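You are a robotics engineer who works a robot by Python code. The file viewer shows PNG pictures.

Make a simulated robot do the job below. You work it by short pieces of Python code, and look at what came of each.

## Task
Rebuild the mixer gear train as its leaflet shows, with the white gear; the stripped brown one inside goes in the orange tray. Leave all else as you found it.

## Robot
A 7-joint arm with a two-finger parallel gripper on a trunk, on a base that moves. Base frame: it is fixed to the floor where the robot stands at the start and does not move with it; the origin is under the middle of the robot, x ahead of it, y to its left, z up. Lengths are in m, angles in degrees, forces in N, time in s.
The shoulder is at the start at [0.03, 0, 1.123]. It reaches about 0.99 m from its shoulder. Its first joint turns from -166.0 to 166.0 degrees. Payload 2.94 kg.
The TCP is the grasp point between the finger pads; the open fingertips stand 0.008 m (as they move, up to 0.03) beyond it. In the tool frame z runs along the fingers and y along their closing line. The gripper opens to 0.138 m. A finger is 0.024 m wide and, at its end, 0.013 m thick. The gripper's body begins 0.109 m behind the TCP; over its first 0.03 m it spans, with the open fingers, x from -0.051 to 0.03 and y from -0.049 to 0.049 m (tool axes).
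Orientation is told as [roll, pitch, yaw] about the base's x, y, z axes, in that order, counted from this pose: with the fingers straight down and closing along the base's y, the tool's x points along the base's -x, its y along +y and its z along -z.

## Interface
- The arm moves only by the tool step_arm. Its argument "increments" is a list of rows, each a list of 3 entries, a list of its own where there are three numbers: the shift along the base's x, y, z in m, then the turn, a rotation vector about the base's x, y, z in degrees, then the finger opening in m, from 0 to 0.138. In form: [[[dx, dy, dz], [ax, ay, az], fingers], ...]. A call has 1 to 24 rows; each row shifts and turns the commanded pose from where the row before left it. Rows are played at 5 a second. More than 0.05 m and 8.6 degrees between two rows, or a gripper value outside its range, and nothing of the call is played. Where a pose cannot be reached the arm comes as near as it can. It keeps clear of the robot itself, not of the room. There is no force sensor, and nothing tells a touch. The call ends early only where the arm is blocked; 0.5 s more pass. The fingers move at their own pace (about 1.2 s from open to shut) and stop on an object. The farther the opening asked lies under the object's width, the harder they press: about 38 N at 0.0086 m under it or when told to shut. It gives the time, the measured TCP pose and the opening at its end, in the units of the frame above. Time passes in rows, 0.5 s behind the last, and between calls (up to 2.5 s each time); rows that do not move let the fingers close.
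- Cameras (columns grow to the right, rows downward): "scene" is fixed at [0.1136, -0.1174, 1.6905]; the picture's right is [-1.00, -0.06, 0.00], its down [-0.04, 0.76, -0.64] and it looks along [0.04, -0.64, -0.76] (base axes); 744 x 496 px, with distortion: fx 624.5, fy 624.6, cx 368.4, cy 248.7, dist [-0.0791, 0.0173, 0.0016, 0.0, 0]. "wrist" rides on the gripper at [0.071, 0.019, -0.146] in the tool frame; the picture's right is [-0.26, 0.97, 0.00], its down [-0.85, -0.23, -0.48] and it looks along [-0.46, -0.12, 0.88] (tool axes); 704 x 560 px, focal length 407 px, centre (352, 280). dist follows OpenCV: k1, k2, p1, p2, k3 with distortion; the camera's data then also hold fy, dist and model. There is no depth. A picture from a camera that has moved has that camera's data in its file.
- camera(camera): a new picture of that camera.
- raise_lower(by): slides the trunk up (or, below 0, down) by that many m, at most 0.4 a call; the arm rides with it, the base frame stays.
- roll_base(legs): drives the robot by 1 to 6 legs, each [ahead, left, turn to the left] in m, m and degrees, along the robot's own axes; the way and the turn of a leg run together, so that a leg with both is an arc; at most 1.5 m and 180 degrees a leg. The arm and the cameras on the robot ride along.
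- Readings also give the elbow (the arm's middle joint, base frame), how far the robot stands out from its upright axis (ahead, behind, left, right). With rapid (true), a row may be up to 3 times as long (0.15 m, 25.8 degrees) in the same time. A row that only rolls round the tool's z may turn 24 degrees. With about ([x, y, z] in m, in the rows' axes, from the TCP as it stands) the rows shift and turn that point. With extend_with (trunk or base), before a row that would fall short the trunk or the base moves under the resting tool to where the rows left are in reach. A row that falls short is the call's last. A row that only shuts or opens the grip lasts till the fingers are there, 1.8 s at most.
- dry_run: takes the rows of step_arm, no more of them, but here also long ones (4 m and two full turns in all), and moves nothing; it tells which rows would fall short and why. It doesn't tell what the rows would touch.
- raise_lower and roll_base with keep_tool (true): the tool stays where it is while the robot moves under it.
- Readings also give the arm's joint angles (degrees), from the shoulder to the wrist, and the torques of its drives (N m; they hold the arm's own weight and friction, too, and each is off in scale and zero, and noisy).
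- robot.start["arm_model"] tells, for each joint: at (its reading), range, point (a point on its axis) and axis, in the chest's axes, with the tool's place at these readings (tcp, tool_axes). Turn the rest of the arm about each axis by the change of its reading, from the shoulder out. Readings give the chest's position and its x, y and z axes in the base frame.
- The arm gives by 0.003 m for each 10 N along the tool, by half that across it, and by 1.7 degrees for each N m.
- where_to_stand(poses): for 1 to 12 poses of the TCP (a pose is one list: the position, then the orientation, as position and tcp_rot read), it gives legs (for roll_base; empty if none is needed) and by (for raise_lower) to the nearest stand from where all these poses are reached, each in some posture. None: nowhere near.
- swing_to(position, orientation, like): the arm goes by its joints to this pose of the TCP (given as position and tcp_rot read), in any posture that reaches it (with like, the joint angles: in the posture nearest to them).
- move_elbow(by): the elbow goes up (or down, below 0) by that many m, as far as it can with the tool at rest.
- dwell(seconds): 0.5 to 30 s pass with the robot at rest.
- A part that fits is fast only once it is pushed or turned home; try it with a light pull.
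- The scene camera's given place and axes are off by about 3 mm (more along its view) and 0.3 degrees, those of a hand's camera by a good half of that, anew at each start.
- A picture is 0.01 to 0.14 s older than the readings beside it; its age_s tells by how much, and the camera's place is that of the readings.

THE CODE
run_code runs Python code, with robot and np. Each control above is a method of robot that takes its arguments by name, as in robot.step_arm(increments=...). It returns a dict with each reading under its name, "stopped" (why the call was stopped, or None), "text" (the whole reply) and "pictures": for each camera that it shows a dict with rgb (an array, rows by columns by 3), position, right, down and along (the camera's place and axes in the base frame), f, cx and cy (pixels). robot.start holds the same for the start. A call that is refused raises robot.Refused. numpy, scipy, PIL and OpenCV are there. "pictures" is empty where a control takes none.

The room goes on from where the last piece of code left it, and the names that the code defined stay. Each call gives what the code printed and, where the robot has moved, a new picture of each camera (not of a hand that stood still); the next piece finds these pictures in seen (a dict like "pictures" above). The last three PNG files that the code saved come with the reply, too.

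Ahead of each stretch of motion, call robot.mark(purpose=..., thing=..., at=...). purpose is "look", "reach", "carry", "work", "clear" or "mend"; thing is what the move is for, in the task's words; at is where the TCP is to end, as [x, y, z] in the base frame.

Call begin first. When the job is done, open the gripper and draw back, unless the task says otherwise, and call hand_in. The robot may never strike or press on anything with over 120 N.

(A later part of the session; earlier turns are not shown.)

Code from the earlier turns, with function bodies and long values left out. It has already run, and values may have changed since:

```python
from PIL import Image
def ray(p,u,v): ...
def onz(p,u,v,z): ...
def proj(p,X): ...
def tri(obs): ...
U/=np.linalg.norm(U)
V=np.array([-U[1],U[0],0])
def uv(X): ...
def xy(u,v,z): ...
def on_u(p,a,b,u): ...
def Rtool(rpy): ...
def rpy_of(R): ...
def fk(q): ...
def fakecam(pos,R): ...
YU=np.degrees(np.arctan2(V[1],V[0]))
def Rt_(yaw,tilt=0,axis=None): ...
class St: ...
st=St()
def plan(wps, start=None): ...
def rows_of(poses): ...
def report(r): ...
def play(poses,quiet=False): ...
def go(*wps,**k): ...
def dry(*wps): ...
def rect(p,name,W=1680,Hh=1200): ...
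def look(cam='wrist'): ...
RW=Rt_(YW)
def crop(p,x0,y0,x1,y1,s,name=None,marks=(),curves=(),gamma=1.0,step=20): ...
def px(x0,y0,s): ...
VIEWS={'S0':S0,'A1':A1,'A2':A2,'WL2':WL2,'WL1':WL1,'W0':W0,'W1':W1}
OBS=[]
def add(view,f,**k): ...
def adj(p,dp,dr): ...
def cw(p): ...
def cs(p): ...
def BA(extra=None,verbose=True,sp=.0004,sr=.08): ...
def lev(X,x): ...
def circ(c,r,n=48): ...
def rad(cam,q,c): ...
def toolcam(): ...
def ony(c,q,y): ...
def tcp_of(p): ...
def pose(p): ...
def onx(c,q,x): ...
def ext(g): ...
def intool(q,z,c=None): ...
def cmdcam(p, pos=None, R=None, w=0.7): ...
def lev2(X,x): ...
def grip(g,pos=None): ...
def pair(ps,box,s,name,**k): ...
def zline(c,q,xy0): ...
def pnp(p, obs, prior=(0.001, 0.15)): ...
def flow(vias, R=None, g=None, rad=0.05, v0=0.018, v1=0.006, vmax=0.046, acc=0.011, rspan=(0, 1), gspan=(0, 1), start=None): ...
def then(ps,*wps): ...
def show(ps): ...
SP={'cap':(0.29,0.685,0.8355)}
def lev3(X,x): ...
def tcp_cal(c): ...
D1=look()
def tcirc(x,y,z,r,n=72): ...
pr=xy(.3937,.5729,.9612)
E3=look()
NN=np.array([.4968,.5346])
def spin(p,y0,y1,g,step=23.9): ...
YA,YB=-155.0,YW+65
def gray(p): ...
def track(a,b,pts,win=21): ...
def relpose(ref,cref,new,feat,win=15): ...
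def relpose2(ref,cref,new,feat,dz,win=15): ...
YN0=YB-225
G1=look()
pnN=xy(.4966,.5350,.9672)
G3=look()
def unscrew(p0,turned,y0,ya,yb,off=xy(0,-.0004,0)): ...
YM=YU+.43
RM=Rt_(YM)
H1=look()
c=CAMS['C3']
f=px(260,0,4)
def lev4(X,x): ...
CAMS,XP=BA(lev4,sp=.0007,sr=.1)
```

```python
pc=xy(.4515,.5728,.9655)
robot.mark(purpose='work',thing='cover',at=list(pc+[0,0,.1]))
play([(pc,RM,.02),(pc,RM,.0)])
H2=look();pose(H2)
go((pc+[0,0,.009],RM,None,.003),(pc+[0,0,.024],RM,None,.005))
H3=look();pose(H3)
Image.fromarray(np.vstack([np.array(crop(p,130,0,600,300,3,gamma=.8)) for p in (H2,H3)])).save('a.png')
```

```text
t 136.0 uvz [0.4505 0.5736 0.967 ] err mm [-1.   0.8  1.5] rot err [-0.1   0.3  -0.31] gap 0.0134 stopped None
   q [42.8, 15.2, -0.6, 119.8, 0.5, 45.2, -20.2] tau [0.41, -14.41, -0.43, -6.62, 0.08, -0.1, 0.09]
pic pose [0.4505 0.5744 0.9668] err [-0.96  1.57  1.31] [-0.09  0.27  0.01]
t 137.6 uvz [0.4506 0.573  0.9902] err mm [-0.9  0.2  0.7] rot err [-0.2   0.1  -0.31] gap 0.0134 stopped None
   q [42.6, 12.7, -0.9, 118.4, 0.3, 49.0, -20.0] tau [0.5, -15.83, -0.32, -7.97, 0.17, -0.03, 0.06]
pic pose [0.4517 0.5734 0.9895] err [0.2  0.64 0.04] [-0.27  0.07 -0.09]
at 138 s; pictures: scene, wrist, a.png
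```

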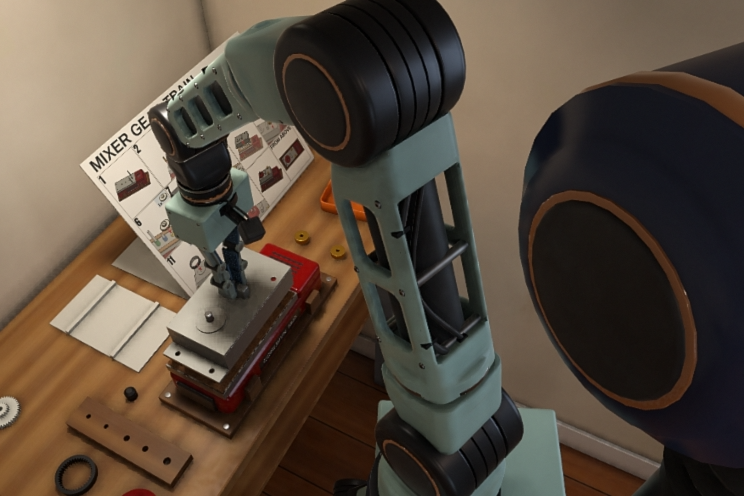

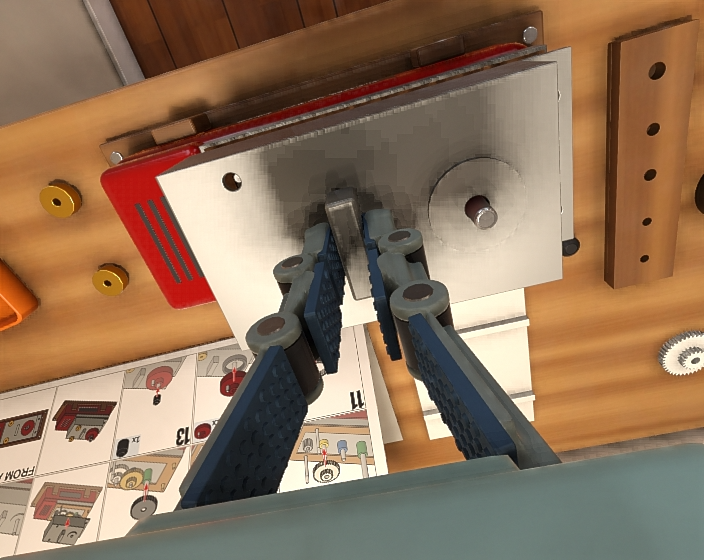

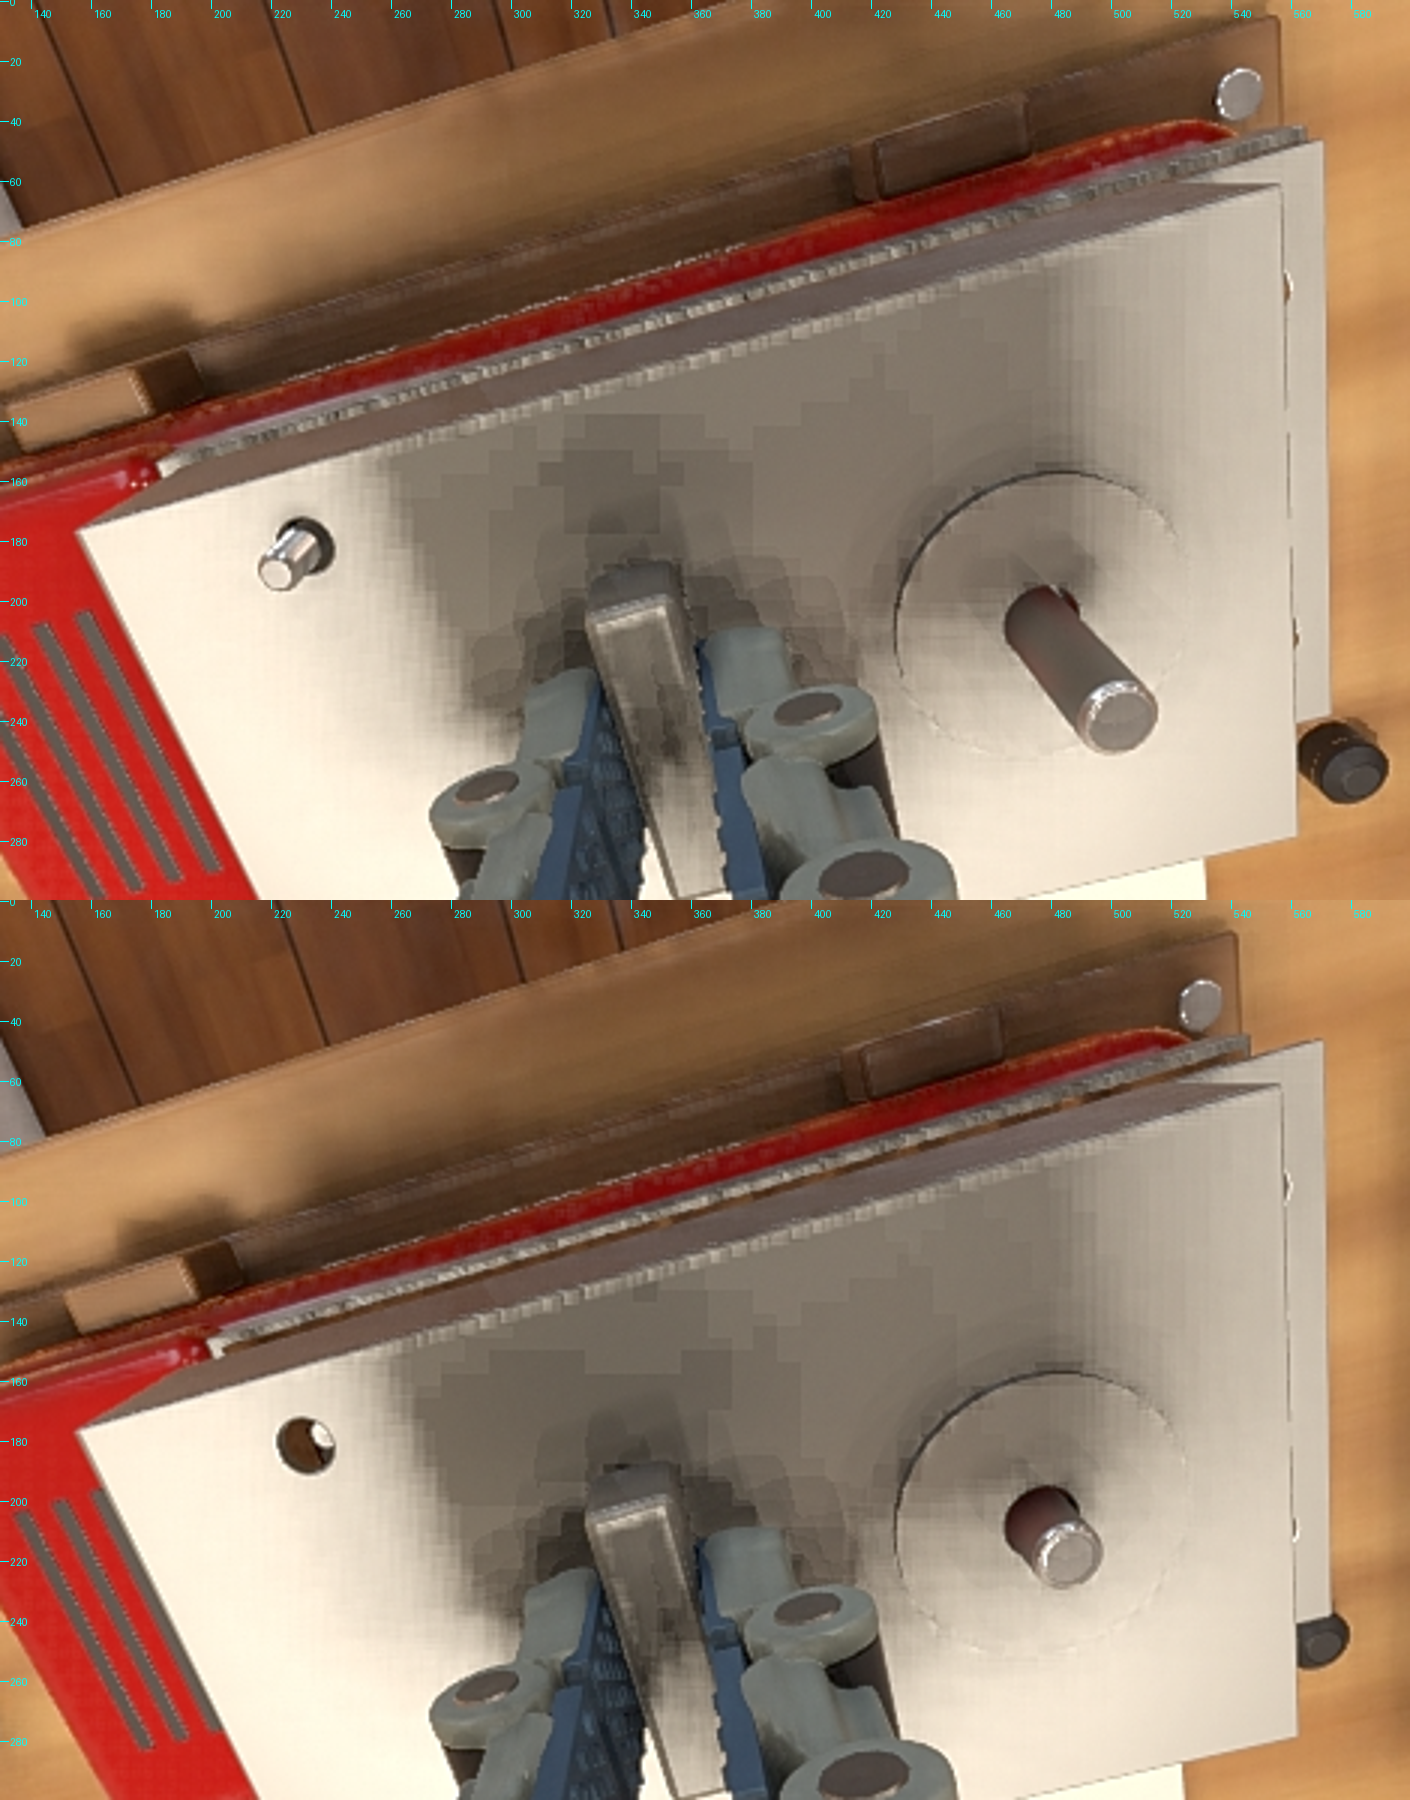

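```python
go((pc+[0,0,.05],RM,None,.007))
H4=look();pose(H4)
SP['cover']=(0.386,0.812,0.8912);RC=Rt_(YM+90)
robot.mark(purpose='carry',thing='cover',at=list(xy(*SP['cover'])))
u0,v0,z0=uv(pc)
ps=plan([(pc+[0,0,.095],RM,None,.016)])
ps+=flow([(u0,v0,1.078),(.385,.70,1.078),(.386,.812,1.04),(.386,.812,.899)],R=RC,rspan=(.04,.5),rad=[.012,.06,.06],start=ps[-1],v0=.012,vmax=.036)
ps=then(ps,(xy(*SP['cover']),None,None,.003))
cor=np.array([[a,b] for a in(-.119,.078) for b in(-.05,.05)])
for p,R,g in ps:
    th=np.radians(rpy_of(R)[2]-YU);q=uv(p);Cn=cor@np.array([[np.cos(th),np.sin(th)],[-np.sin(th),np.cos(th)]])+q[:2]
    print(np.round(q,3),round(np.degrees(th)),np.round(Cn[2],3),np.round(Cn[1],3),'bottom',round(q[2]-.0785,3))
print(len(ps),robot.dry_run(increments=rows_of(ps[:24]))['text'])
```

```text
t 138.8 uvz [0.4529 0.5745 1.0161] err mm [1.4 1.7 0.6] rot err [-0.2   0.1  -0.31] gap 0.0134 stopped None
   q [42.4, 10.6, -1.0, 116.3, 0.2, 53.3, -19.9] tau [1.11, -15.76, -0.52, -8.06, 0.17, 0.11, 0.05]
pic pose [0.4524 0.575  1.0156] err [0.94 2.2  0.06] [-0.19  0.02 -0.1 ]
[0.452 0.573 1.03 ] 0 [0.53  0.523] [0.332 0.622] bottom 0.952
[0.452 0.573 1.046] 0 [0.53  0.523] [0.332 0.622] bottom 0.967
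[0.452 0.573 1.06 ] 0 [0.53  0.523] [0.332 0.622] bottom 0.982
[0.45  0.576 1.076] 1 [0.528 0.527] [0.33  0.625] bottom 0.997
[0.443 0.59  1.078] 8 [0.527 0.552] [0.318 0.622] bottom 1.0
[0.435 0.604 1.078] 16 [0.524 0.577] [0.307 0.619] bottom 1.0
[0.428 0.618 1.078] 24 [0.52  0.604] [0.299 0.615] bottom 1.0
[0.421 0.632 1.078] 32 [0.513 0.63 ] [0.293 0.612] bottom 1.0
[0.413 0.646 1.078] 39 [0.505 0.656] [0.29  0.609] bottom 1.0
[0.407 0.66  1.078] 47 [0.496 0.683] [0.289 0.607] bottom 0.999
[0.4   0.674 1.077] 55 [0.486 0.709] [0.291 0.606] bottom 0.998
[0.395 0.689 1.075] 63 [0.476 0.735] [0.296 0.606] bottom 0.997
[0.391 0.704 1.073] 70 [0.465 0.76 ] [0.304 0.609] bottom 0.994
[0.388 0.719 1.07 ] 78 [0.453 0.785] [0.315 0.613] bottom 0.991
[0.386 0.734 1.066] 86 [0.442 0.808] [0.328 0.619] bottom 0.987
[0.386 0.756 1.059] 90 [0.435 0.835] [0.336 0.637] bottom 0.98
[0.386 0.787 1.042] 90 [0.435 0.865] [0.337 0.667] bottom 0.964
[0.386 0.806 1.014] 90 [0.435 0.885] [0.337 0.687] bottom 0.935
[0.386 0.812 0.98 ] 90 [0.435 0.89 ] [0.337 0.693] bottom 0.901
[0.386 0.812 0.949] 90 [0.435 0.89 ] [0.337 0.693] bottom 0.87
[0.386 0.812 0.925] 90 [0.435 0.89 ] [0.337 0.693] bottom 0.846
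[0.386 0.812 0.908] 90 [0.435 0.89 ] [0.337 0.693] bottom 0.83
[0.386 0.812 0.899] 90 [0.435 0.89 ] [0.337 0.693] bottom 0.82
[0.386 0.812 0.896] 90 [0.435 0.89 ] [0.337 0.693] bottom 0.818
[0.386 0.812 0.894] 90 [0.435 0.89 ] [0.337 0.693] bottom 0.815
[0.386 0.812 0.891] 90 [0.435 0.89 ] [0.337 0.693] bottom 0.813
26 every row is in reach
at 139 s; pictures: scene, wrist
```

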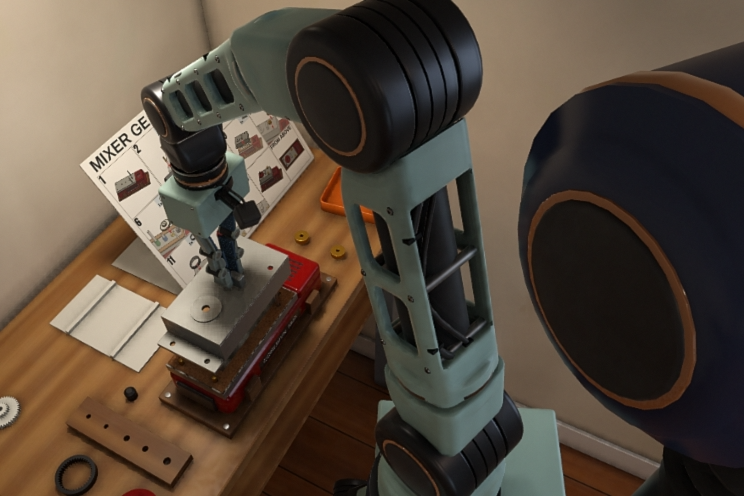

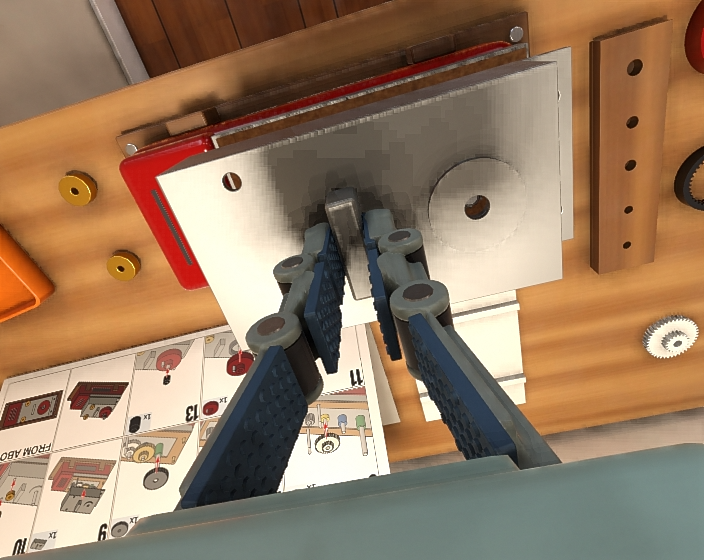

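```python
ps=ps[:-3]+plan([(xy(*SP['cover']),None,None,.004)],start=ps[-4])
ps=[ps[1]]+ps[2:] if len(ps)>24 else ps
print(len(ps))
play(ps)
H5=look();pose(H5)
S4=look('scene')
crop(S4,150,230,350,450,6,'a.png',gamma=.8)
```

```text
24
t 144.1 uvz [0.3878 0.8127 0.8935] err mm [1.8 0.7 2.3] rot err [ 0.1   0.1  -0.11] gap 0.0134 stopped None
   q [38.2, 52.2, 14.3, 70.5, -13.0, 58.7, -89.1] tau [0.27, -26.7, 1.41, -8.78, 0.1, 0.15, 0.08]
pic pose [0.3873 0.8126 0.8916] err [1.27 0.6  0.43] [0.24 0.04 0.13]
at 144 s; pictures: scene, wrist, a.png
```

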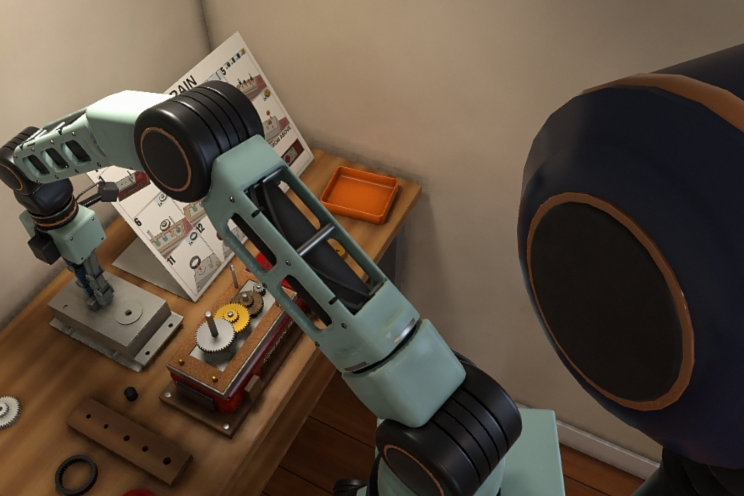

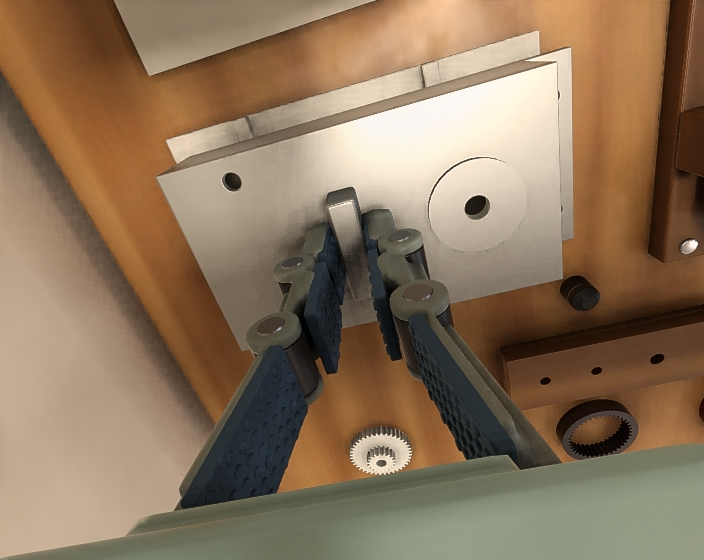

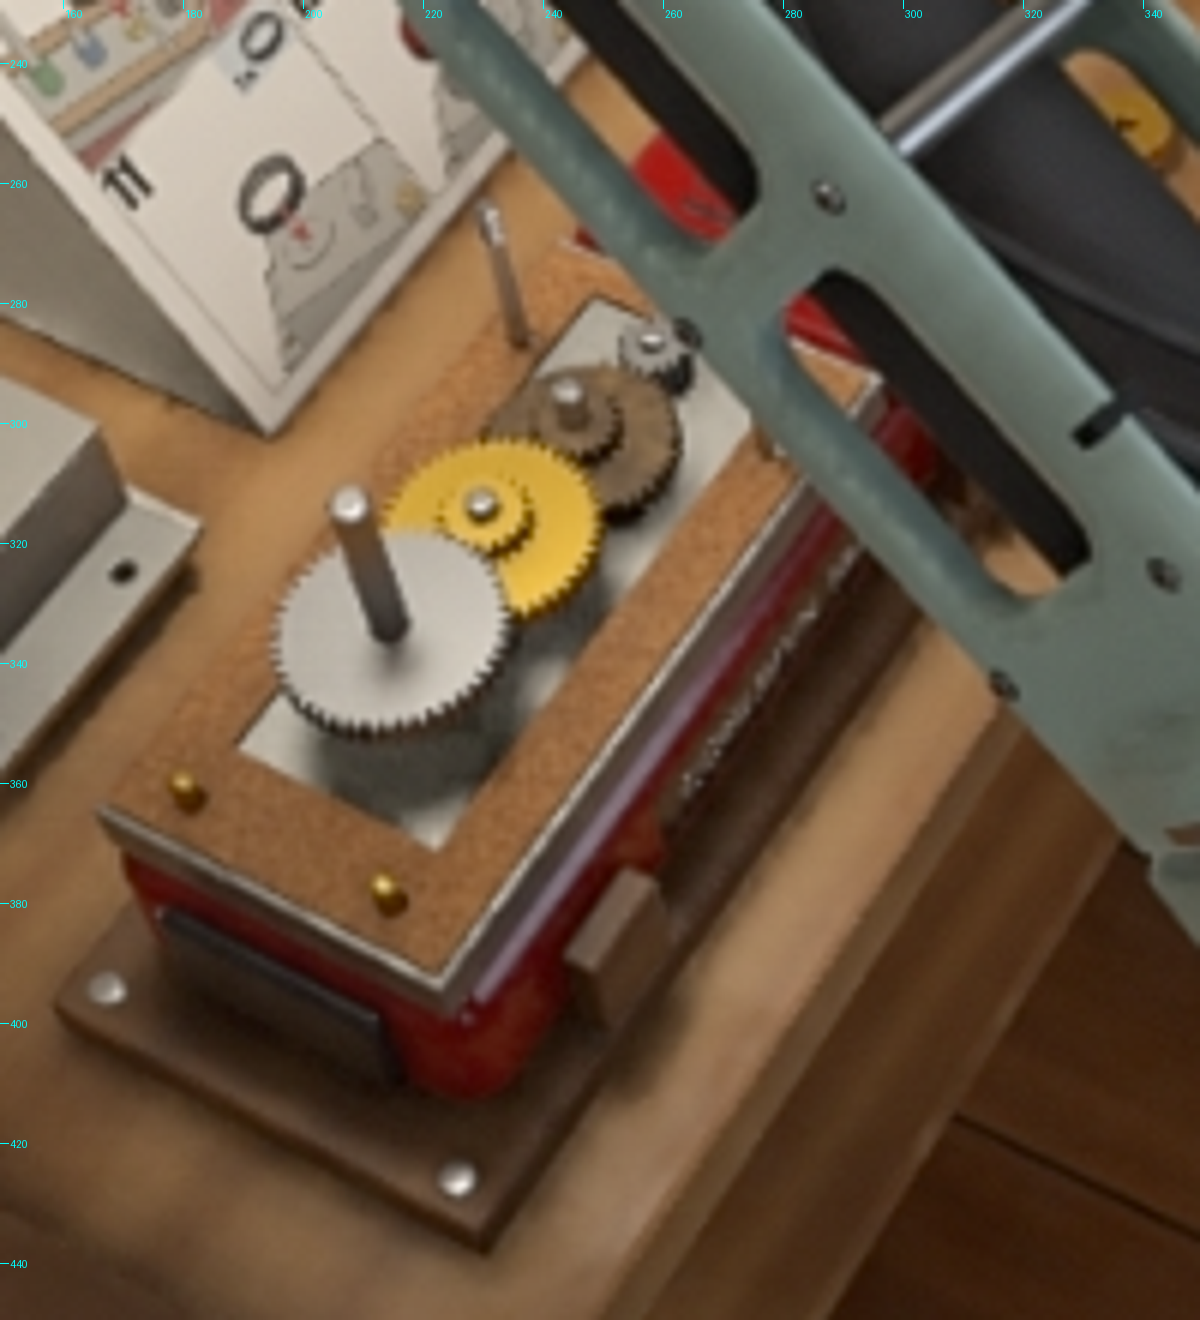

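```python
def onaxis(c,q):
    o,r=ray(c,*q);n=V-0.0075*U;p0=xy(.3935,.5732,0);return uv(o+r*((p0-o)@n)/(r@n))
f=px(150,230,6)
for n,q in dict(shaft=(349,504),greytop=(389,628),s2=(482,502),s3=(567,390),s4=(651,341)).items(): print(n,onaxis(cs(S4),f(*q)))
robot.mark(purpose='clear',thing='cover',at=list(xy(.386,.812,.93)))
play([(st.p,st.R,.03)])
H6=look()
robot.mark(purpose='reach',thing='grey gear',at=list(xy(.3935,.5732,.95)))
ps=flow([(.386,.812,.97),(.40,.66,1.025),(.412,.5735,1.02)],R=RW,g=.08,gspan=(.3,.9),rad=[.045,.05],v1=.012)
print(len(ps));play(ps)
I1=look();pose(I1)
Image.fromarray(np.vstack([np.array(crop(p,130,0,600,300,2,gamma=.8)) for p in (H5,H6)])).save('a.png')
crop(I1,210,0,470,300,5,'b.png',gamma=.8)
```

```text
shaft [0.3938 0.5732 0.9722]
greytop [0.3932 0.5732 0.9198]
s2 [0.433  0.5735 0.9221]
s3 [0.4706 0.5738 0.9232]
s4 [0.5044 0.574  0.9036]
t 144.6 uvz [0.3877 0.8131 0.8938] err mm [1.7 1.1 2.6] rot err [ 0.2   0.1  -0.11] gap 0.0292 stopped None
   q [38.2, 52.3, 14.3, 70.4, -13.1, 58.7, -89.1] tau [0.68, -23.82, 1.41, -7.34, 0.16, 0.07, 0.03]
10
t 147.3 uvz [0.4106 0.5738 1.0206] err mm [-1.4  0.3  0.6] rot err [-0.1   0.1  -0.08] gap 0.0801 stopped None
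   q [52.4, 8.8, 16.1, 118.1, -2.9, 53.6, -101.0] tau [0.31, -12.13, 0.1, -7.41, 0.17, 0.07, 0.11]
pic pose [0.4102 0.5732 1.0211] err [-1.83 -0.31  1.13] [-0.06  0.12  0.11]
at 147 s; pictures: scene, wrist, a.png, b.png
```

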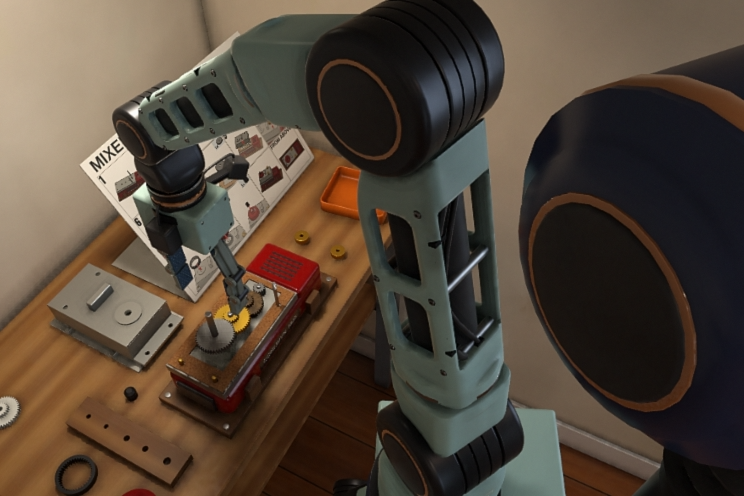

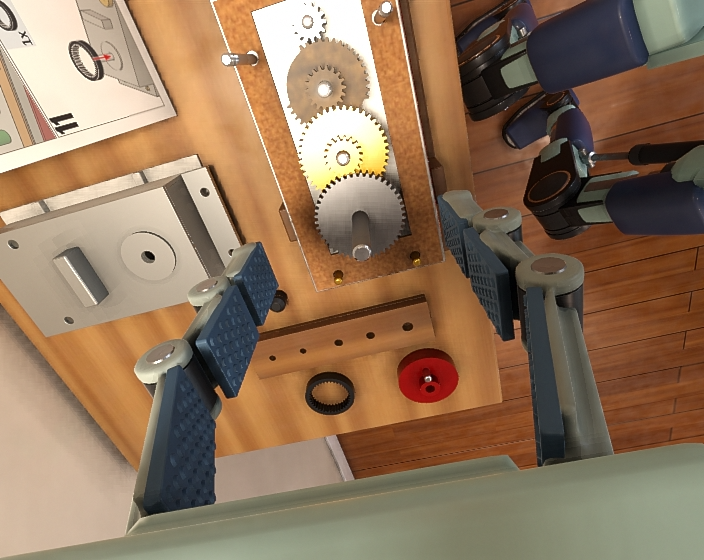

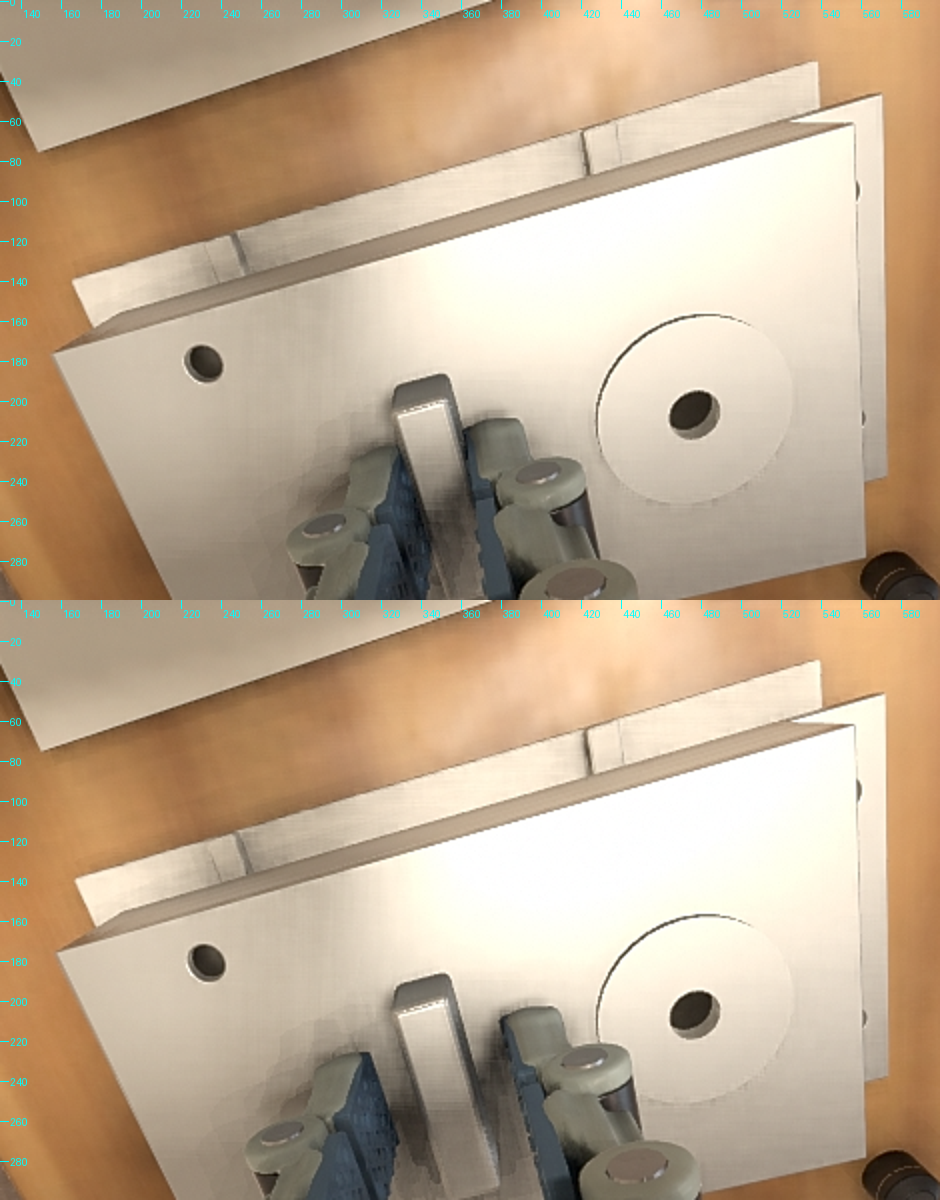

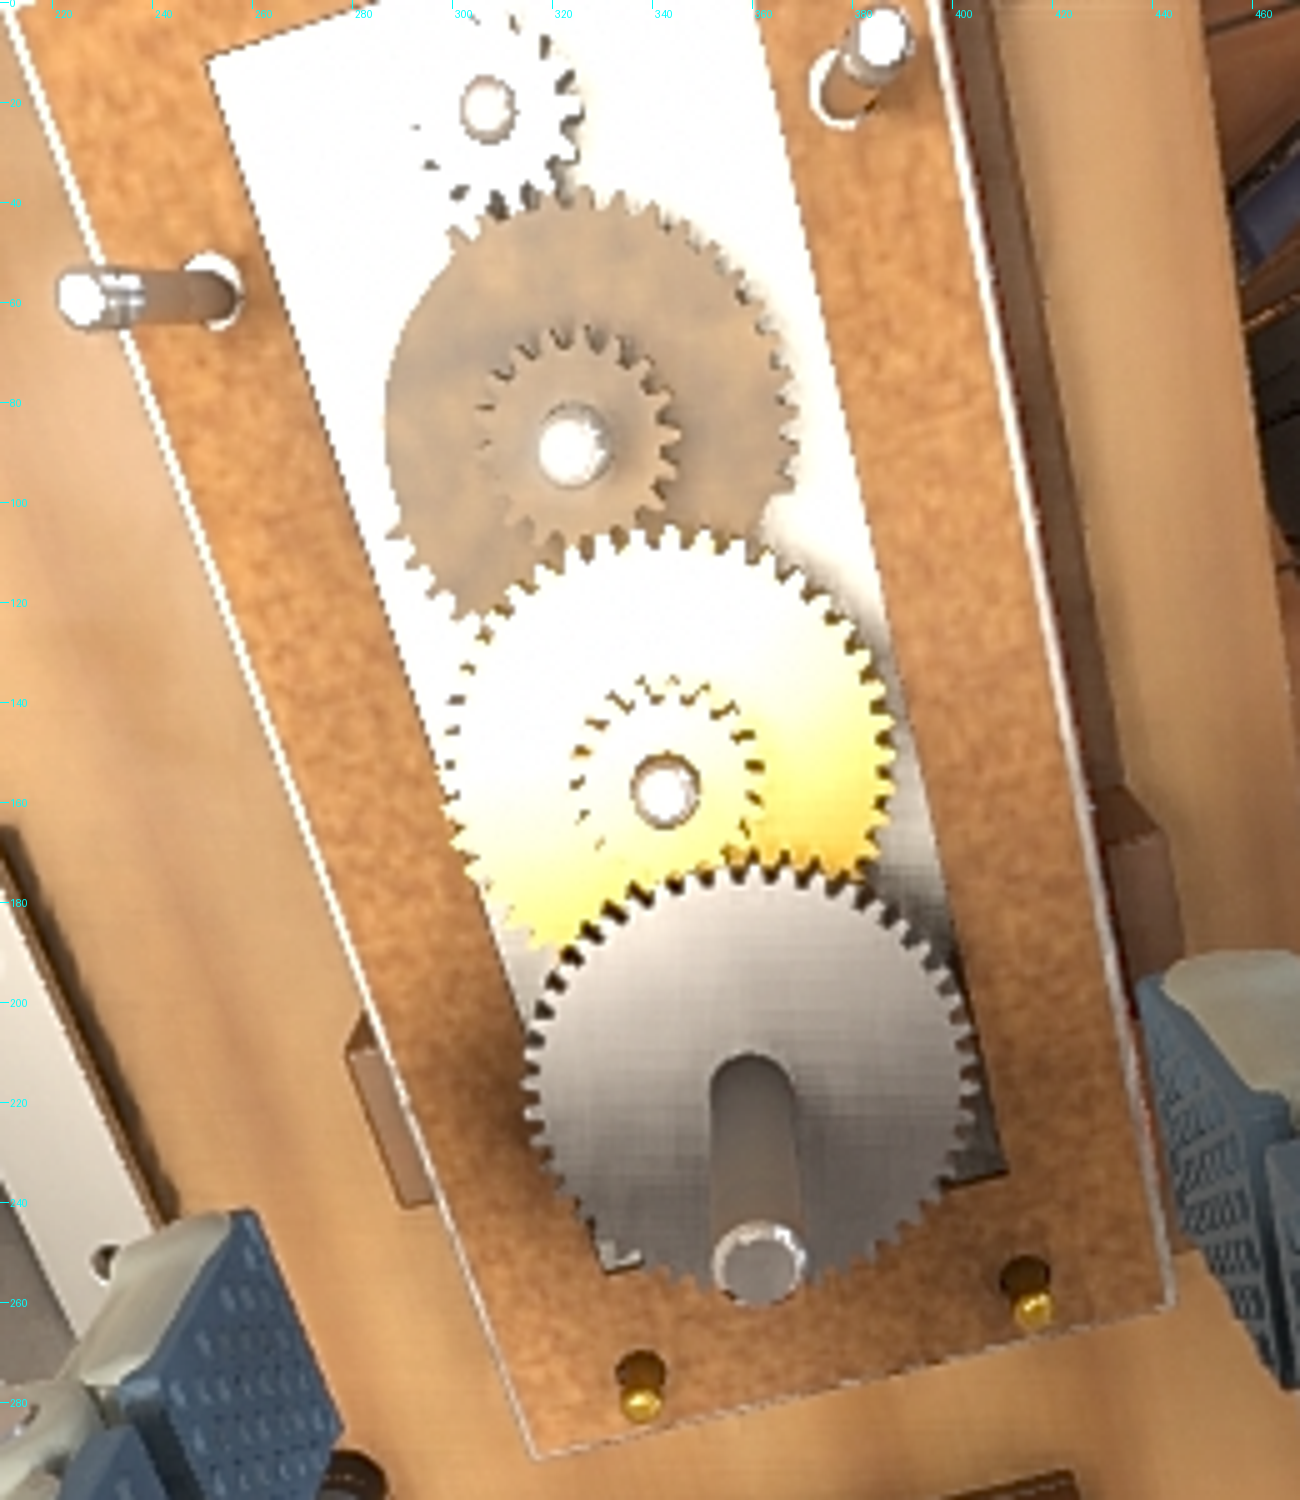

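```python
VIEWS['I1']=cmdcam(I1,w=.5);VIEWS['S4']=S4
add('I1',px(210,0,5),studF=(79,299),studN=(883,35),shaft=(759,1270),s2=(664,794),s3=(572,451),s4=(488,110),gFp=(207,62),gNm=(1006,1170),gFm=(607,1272),dF=(642,1404),dN=(1034,1309))
add('S4',px(150,230,6),shaft=(349,504),s2=(482,502),s3=(567,390),s4=(651,341),gFp=(596,298),gFm=(238,747),gNm=(438,853),dF=(183,785),dN=(384,888),studF=(486,209))
for n in ('rk1','rk2','rk3','rk4','rk5'):
    q=proj(cw(VIEWS['I1']),XP[n])[0];g=gray(I1);x0,y0=int(q[0]+.5),int(q[1]+.5);w=g[y0-7:y0+8,x0-8:x0+9];m=np.clip(np.median(w)*.8-w,0,None)
    yy,xx=np.mgrid[y0-7:y0+8,x0-8:x0+9];OBS.append(('I1',n,((m*xx).sum()/m.sum(),(m*yy).sum()/m.sum())))
def lev5(X,x): return lev4(X,x)+[(X['s2'][2]-X['s3'][2])/.0003,(X['gFp'][2]-X['gFm'][2])/.0002,(X['gNm'][2]-X['gFm'][2])/.0002]
CAMS,XP=BA(lev5,sp=.0007,sr=.1,verbose=False)
for n in ('shaft','s2','s3','s4','studF','studN','gFp','gFm','gNm','dF','dN','cNm','cFm','hNp','rk3','wg'): print(n,uv(XP[n]))
print(uv(tcp_cal(CAMS['I1'])[0]))
def at(n,z): return np.r_[XP[n][:2],z]
c=CAMS['I1']
crop(I1,270,0,420,270,6,'a.png',gamma=1.3,curves=[proj(c,circ(at('shaft',.9198),.0305,90)),proj(c,circ(at('s2',.9108),.0285,90)),proj(c,circ(at('s2',.9198),.0125,50)),proj(c,circ(at('s3',.9108),.0125,50)),proj(c,circ(at('s3',.9018),.0255,90))])
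c=cs(S4)
crop(S4,185,275,275,365,12,'b.png',gamma=.8,curves=[proj(c,circ(at('shaft',.9198),.0305,60)),proj(c,circ(at('shaft',.9118),.0305,60)),proj(c,circ(at('s2',.9108),.0285,60)),proj(c,circ(at('s2',.9198),.0125,30)),proj(c,circ(at('s3',.9108),.0125,30)),proj(c,circ(at('s3',.9018),.0255,60))])
```

```text
wrist [-0.5647  0.3905  0.5521] [-0.1111  0.1446 -0.2624] +- [0.2221 0.5752 0.8822] [0.0565 0.0602 0.0816]
scene [-1.118  -1.3482 -0.5885] [ 0.0265  0.0581 -0.4091] cost 66.13695209534328 227
shaft [0.3936 0.5732 0.9726]
s2 [0.433  0.5734 0.9228]
s3 [0.4707 0.5733 0.9229]
s4 [0.5044 0.5737 0.9041]
studF [0.4964 0.6128 0.9461]
studN [0.497  0.5346 0.9461]
gFp [0.5187 0.6044 0.8876]
gFm [0.3606 0.6034 0.8876]
gNm [0.3609 0.5422 0.8875]
dF [0.3426 0.6028 0.8978]
dN [0.343  0.543  0.8978]
cNm [0.3567 0.5231 0.9326]
cFm [0.3559 0.6224 0.9326]
hNp [0.4569 0.5504 0.9524]
rk3 [0.2288 0.6374 0.8177]
wg [0.1699 0.8445 0.8171]
[0.4104 0.5733 1.0198]
at 147 s; pictures: a.png, b.png
```

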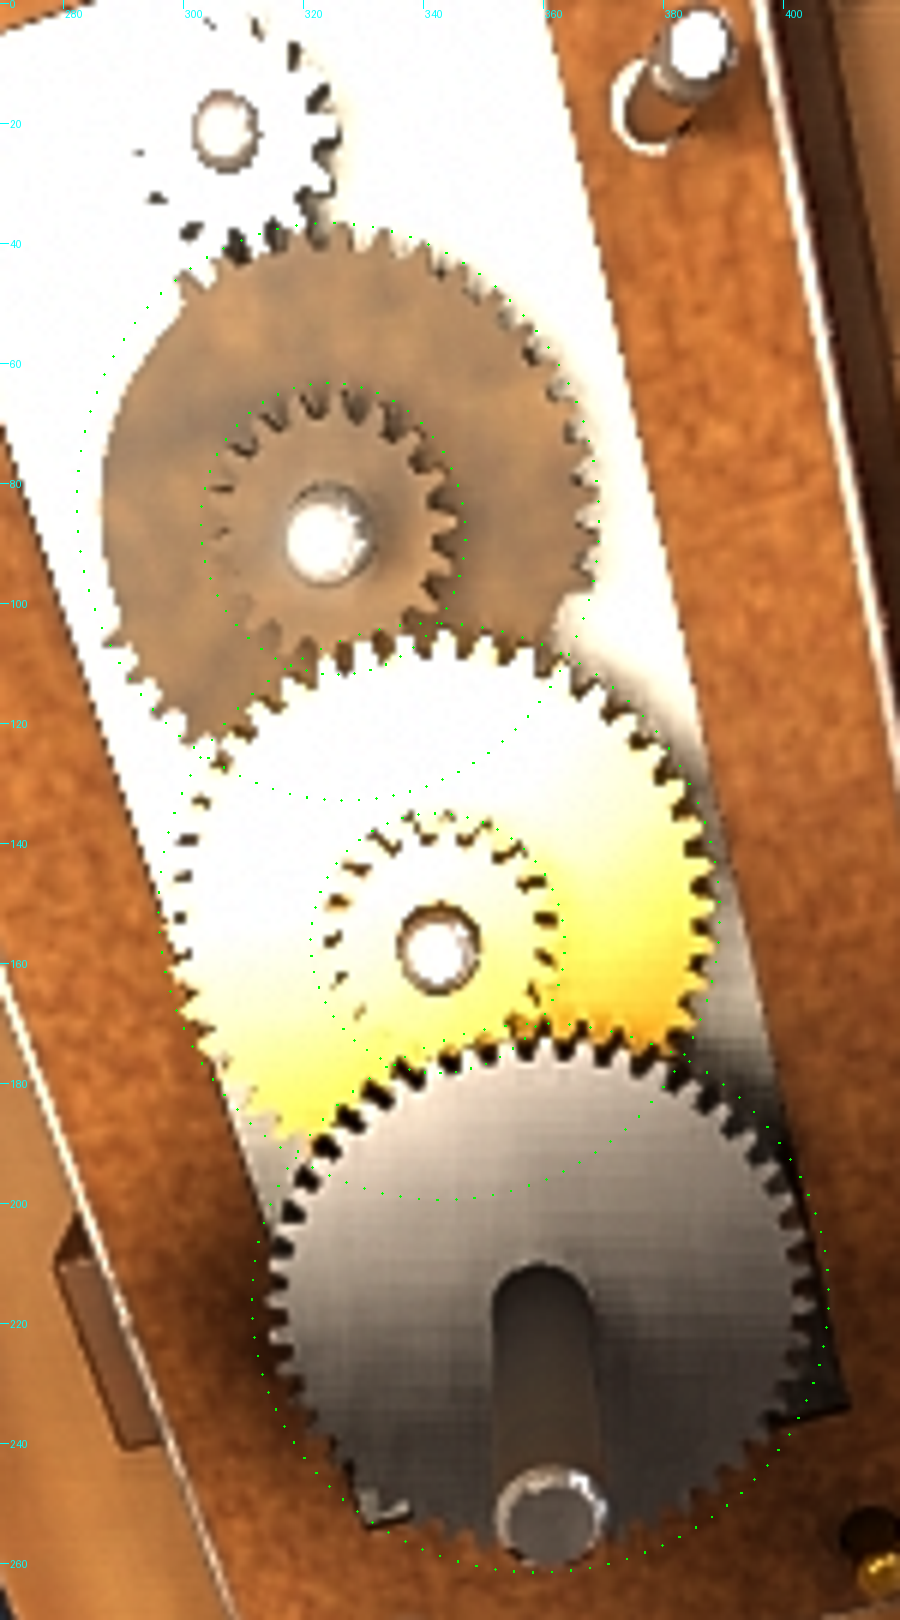

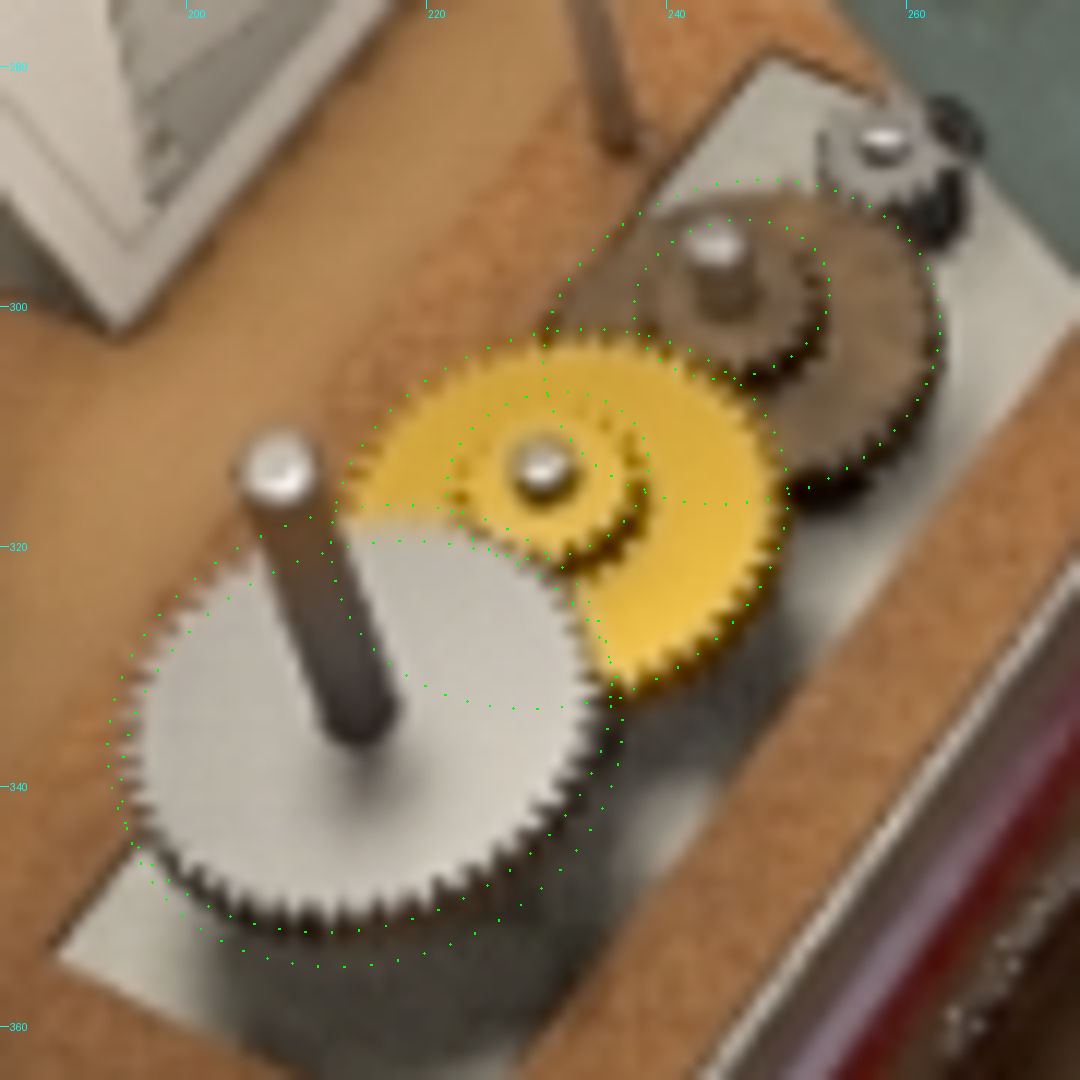

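```python
pG=xy(.3940,.5731,.9392)
robot.mark(purpose='reach',thing='grey gear',at=list(pG))
ps=flow([(.3940,.5731,.995),(.3940,.5731,.9392)],g=.074,rad=.02,v0=.015)
print(len(ps));play(ps)
I2=look();pose(I2)
crop(I2,250,60,470,330,5,'a.png',gamma=1.,curves=[tcirc(0,0,.940-.9198,.030),tcirc(0,0,.940-.9726,.0037)])
```

```text
5
t 148.9 uvz [0.3943 0.5733 0.9392] err mm [0.3 0.2 0. ] rot err [ 0.2  -0.   -0.08] gap 0.0748 stopped None
   q [49.0, 16.7, 15.4, 124.1, -6.7, 39.8, -95.2] tau [0.69, -14.26, 0.57, -5.94, 0.2, -0.16, 0.04]
pic pose [0.3939 0.573  0.94  ] err [-0.12 -0.13  0.82] [0.22 0.04 0.21]
at 149 s; pictures: scene, wrist, a.png
```

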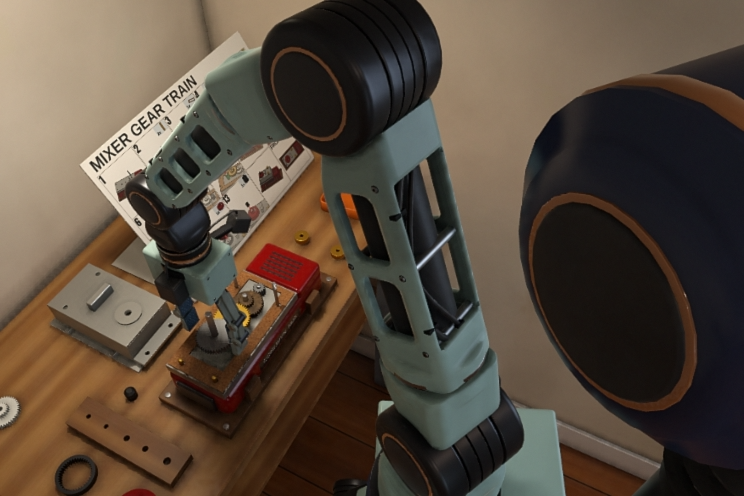

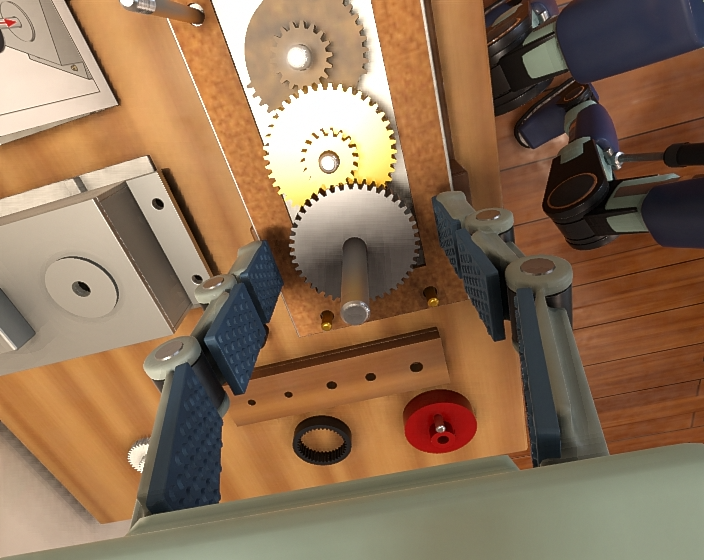

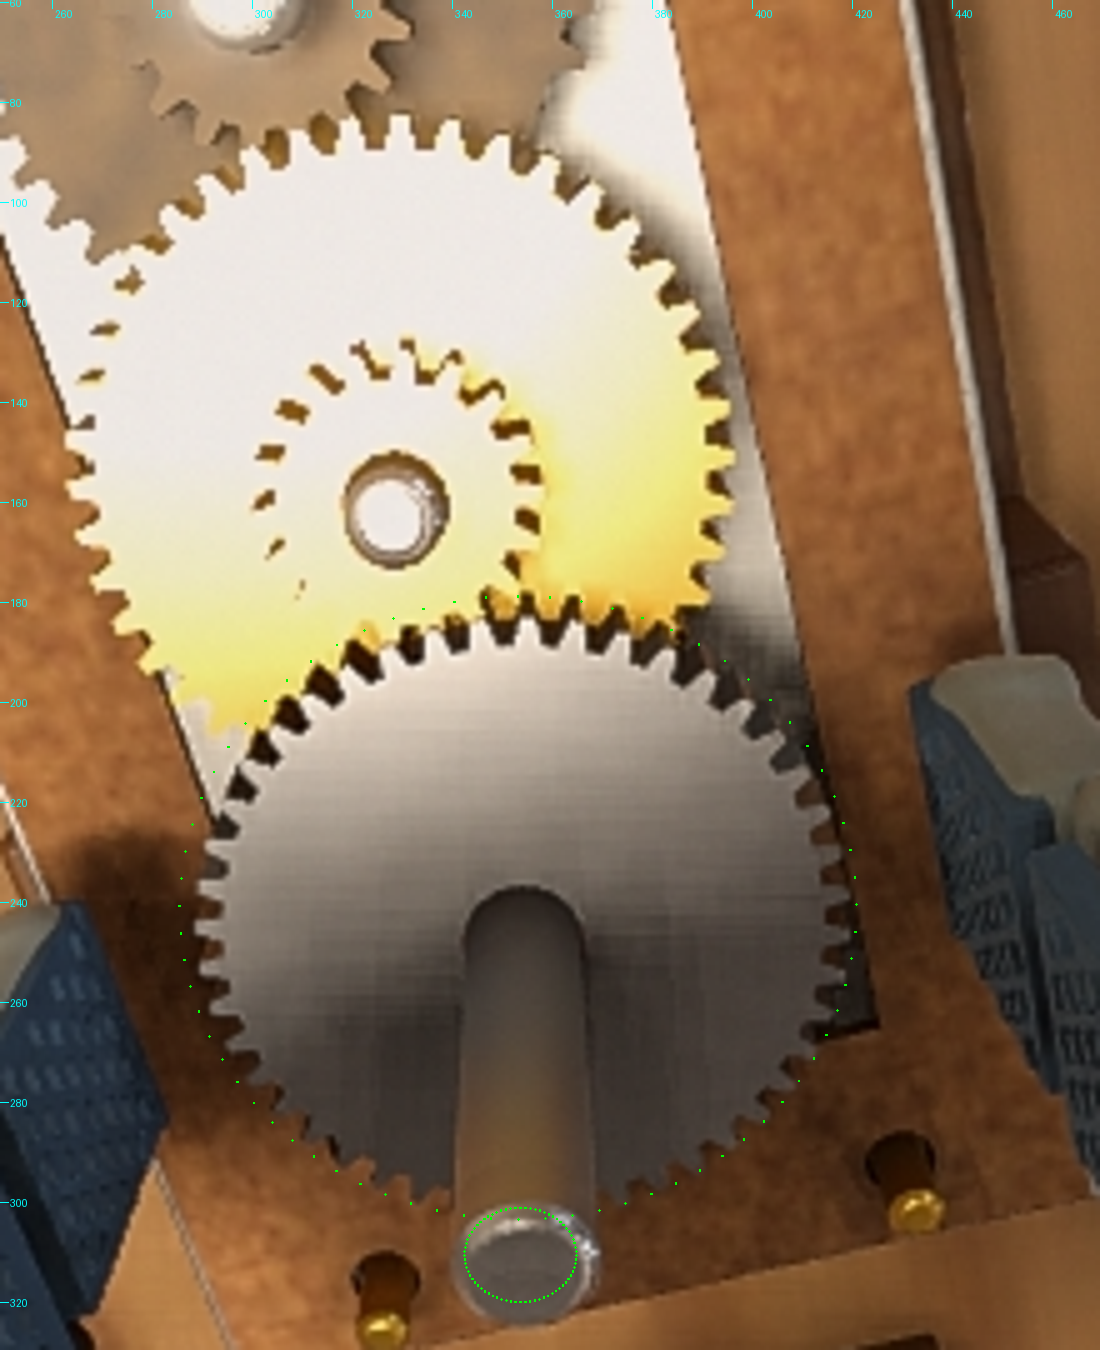

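```python
pG=xy(.3936,.5728,.9390)
robot.mark(purpose='work',thing='grey gear',at=list(pG+[0,0,.075]))
play([(pG,RW,.065),(pG,RW,.047)])
I3=look();pose(I3)
go((pG+[0,0,.009],RW,None,.003),(pG+[0,0,.014],RW,None,.005))
I4=look();pose(I4)
pair([I3,I4],(260,80,450,340),4,'a.png')
```

```text
t 150.1 uvz [0.3934 0.5741 0.9406] err mm [-0.2  1.3  1.6] rot err [ 0.2  -0.   -0.08] gap 0.053 stopped None
   q [49.0, 16.6, 15.5, 124.2, -6.7, 39.8, -95.2] tau [0.5, -14.21, 0.33, -5.78, 0.13, -0.09, 0.06]
pic pose [0.3938 0.5733 0.9394] err [0.22 0.46 0.43] [0.24 0.12 0.14]
t 151.3 uvz [0.3937 0.5727 0.9533] err mm [ 0.1 -0.1  0.3] rot err [ 0.2  -0.   -0.08] gap 0.053 stopped None
   q [49.4, 14.8, 15.8, 123.6, -5.9, 42.1, -95.9] tau [0.63, -14.07, 0.33, -6.77, 0.25, 0.21, 0.04]
pic pose [0.3932 0.5744 0.9535] err [-0.36  1.61  0.48] [ 0.23 -0.    0.22]
at 151 s; pictures: scene, wrist, a.png
```

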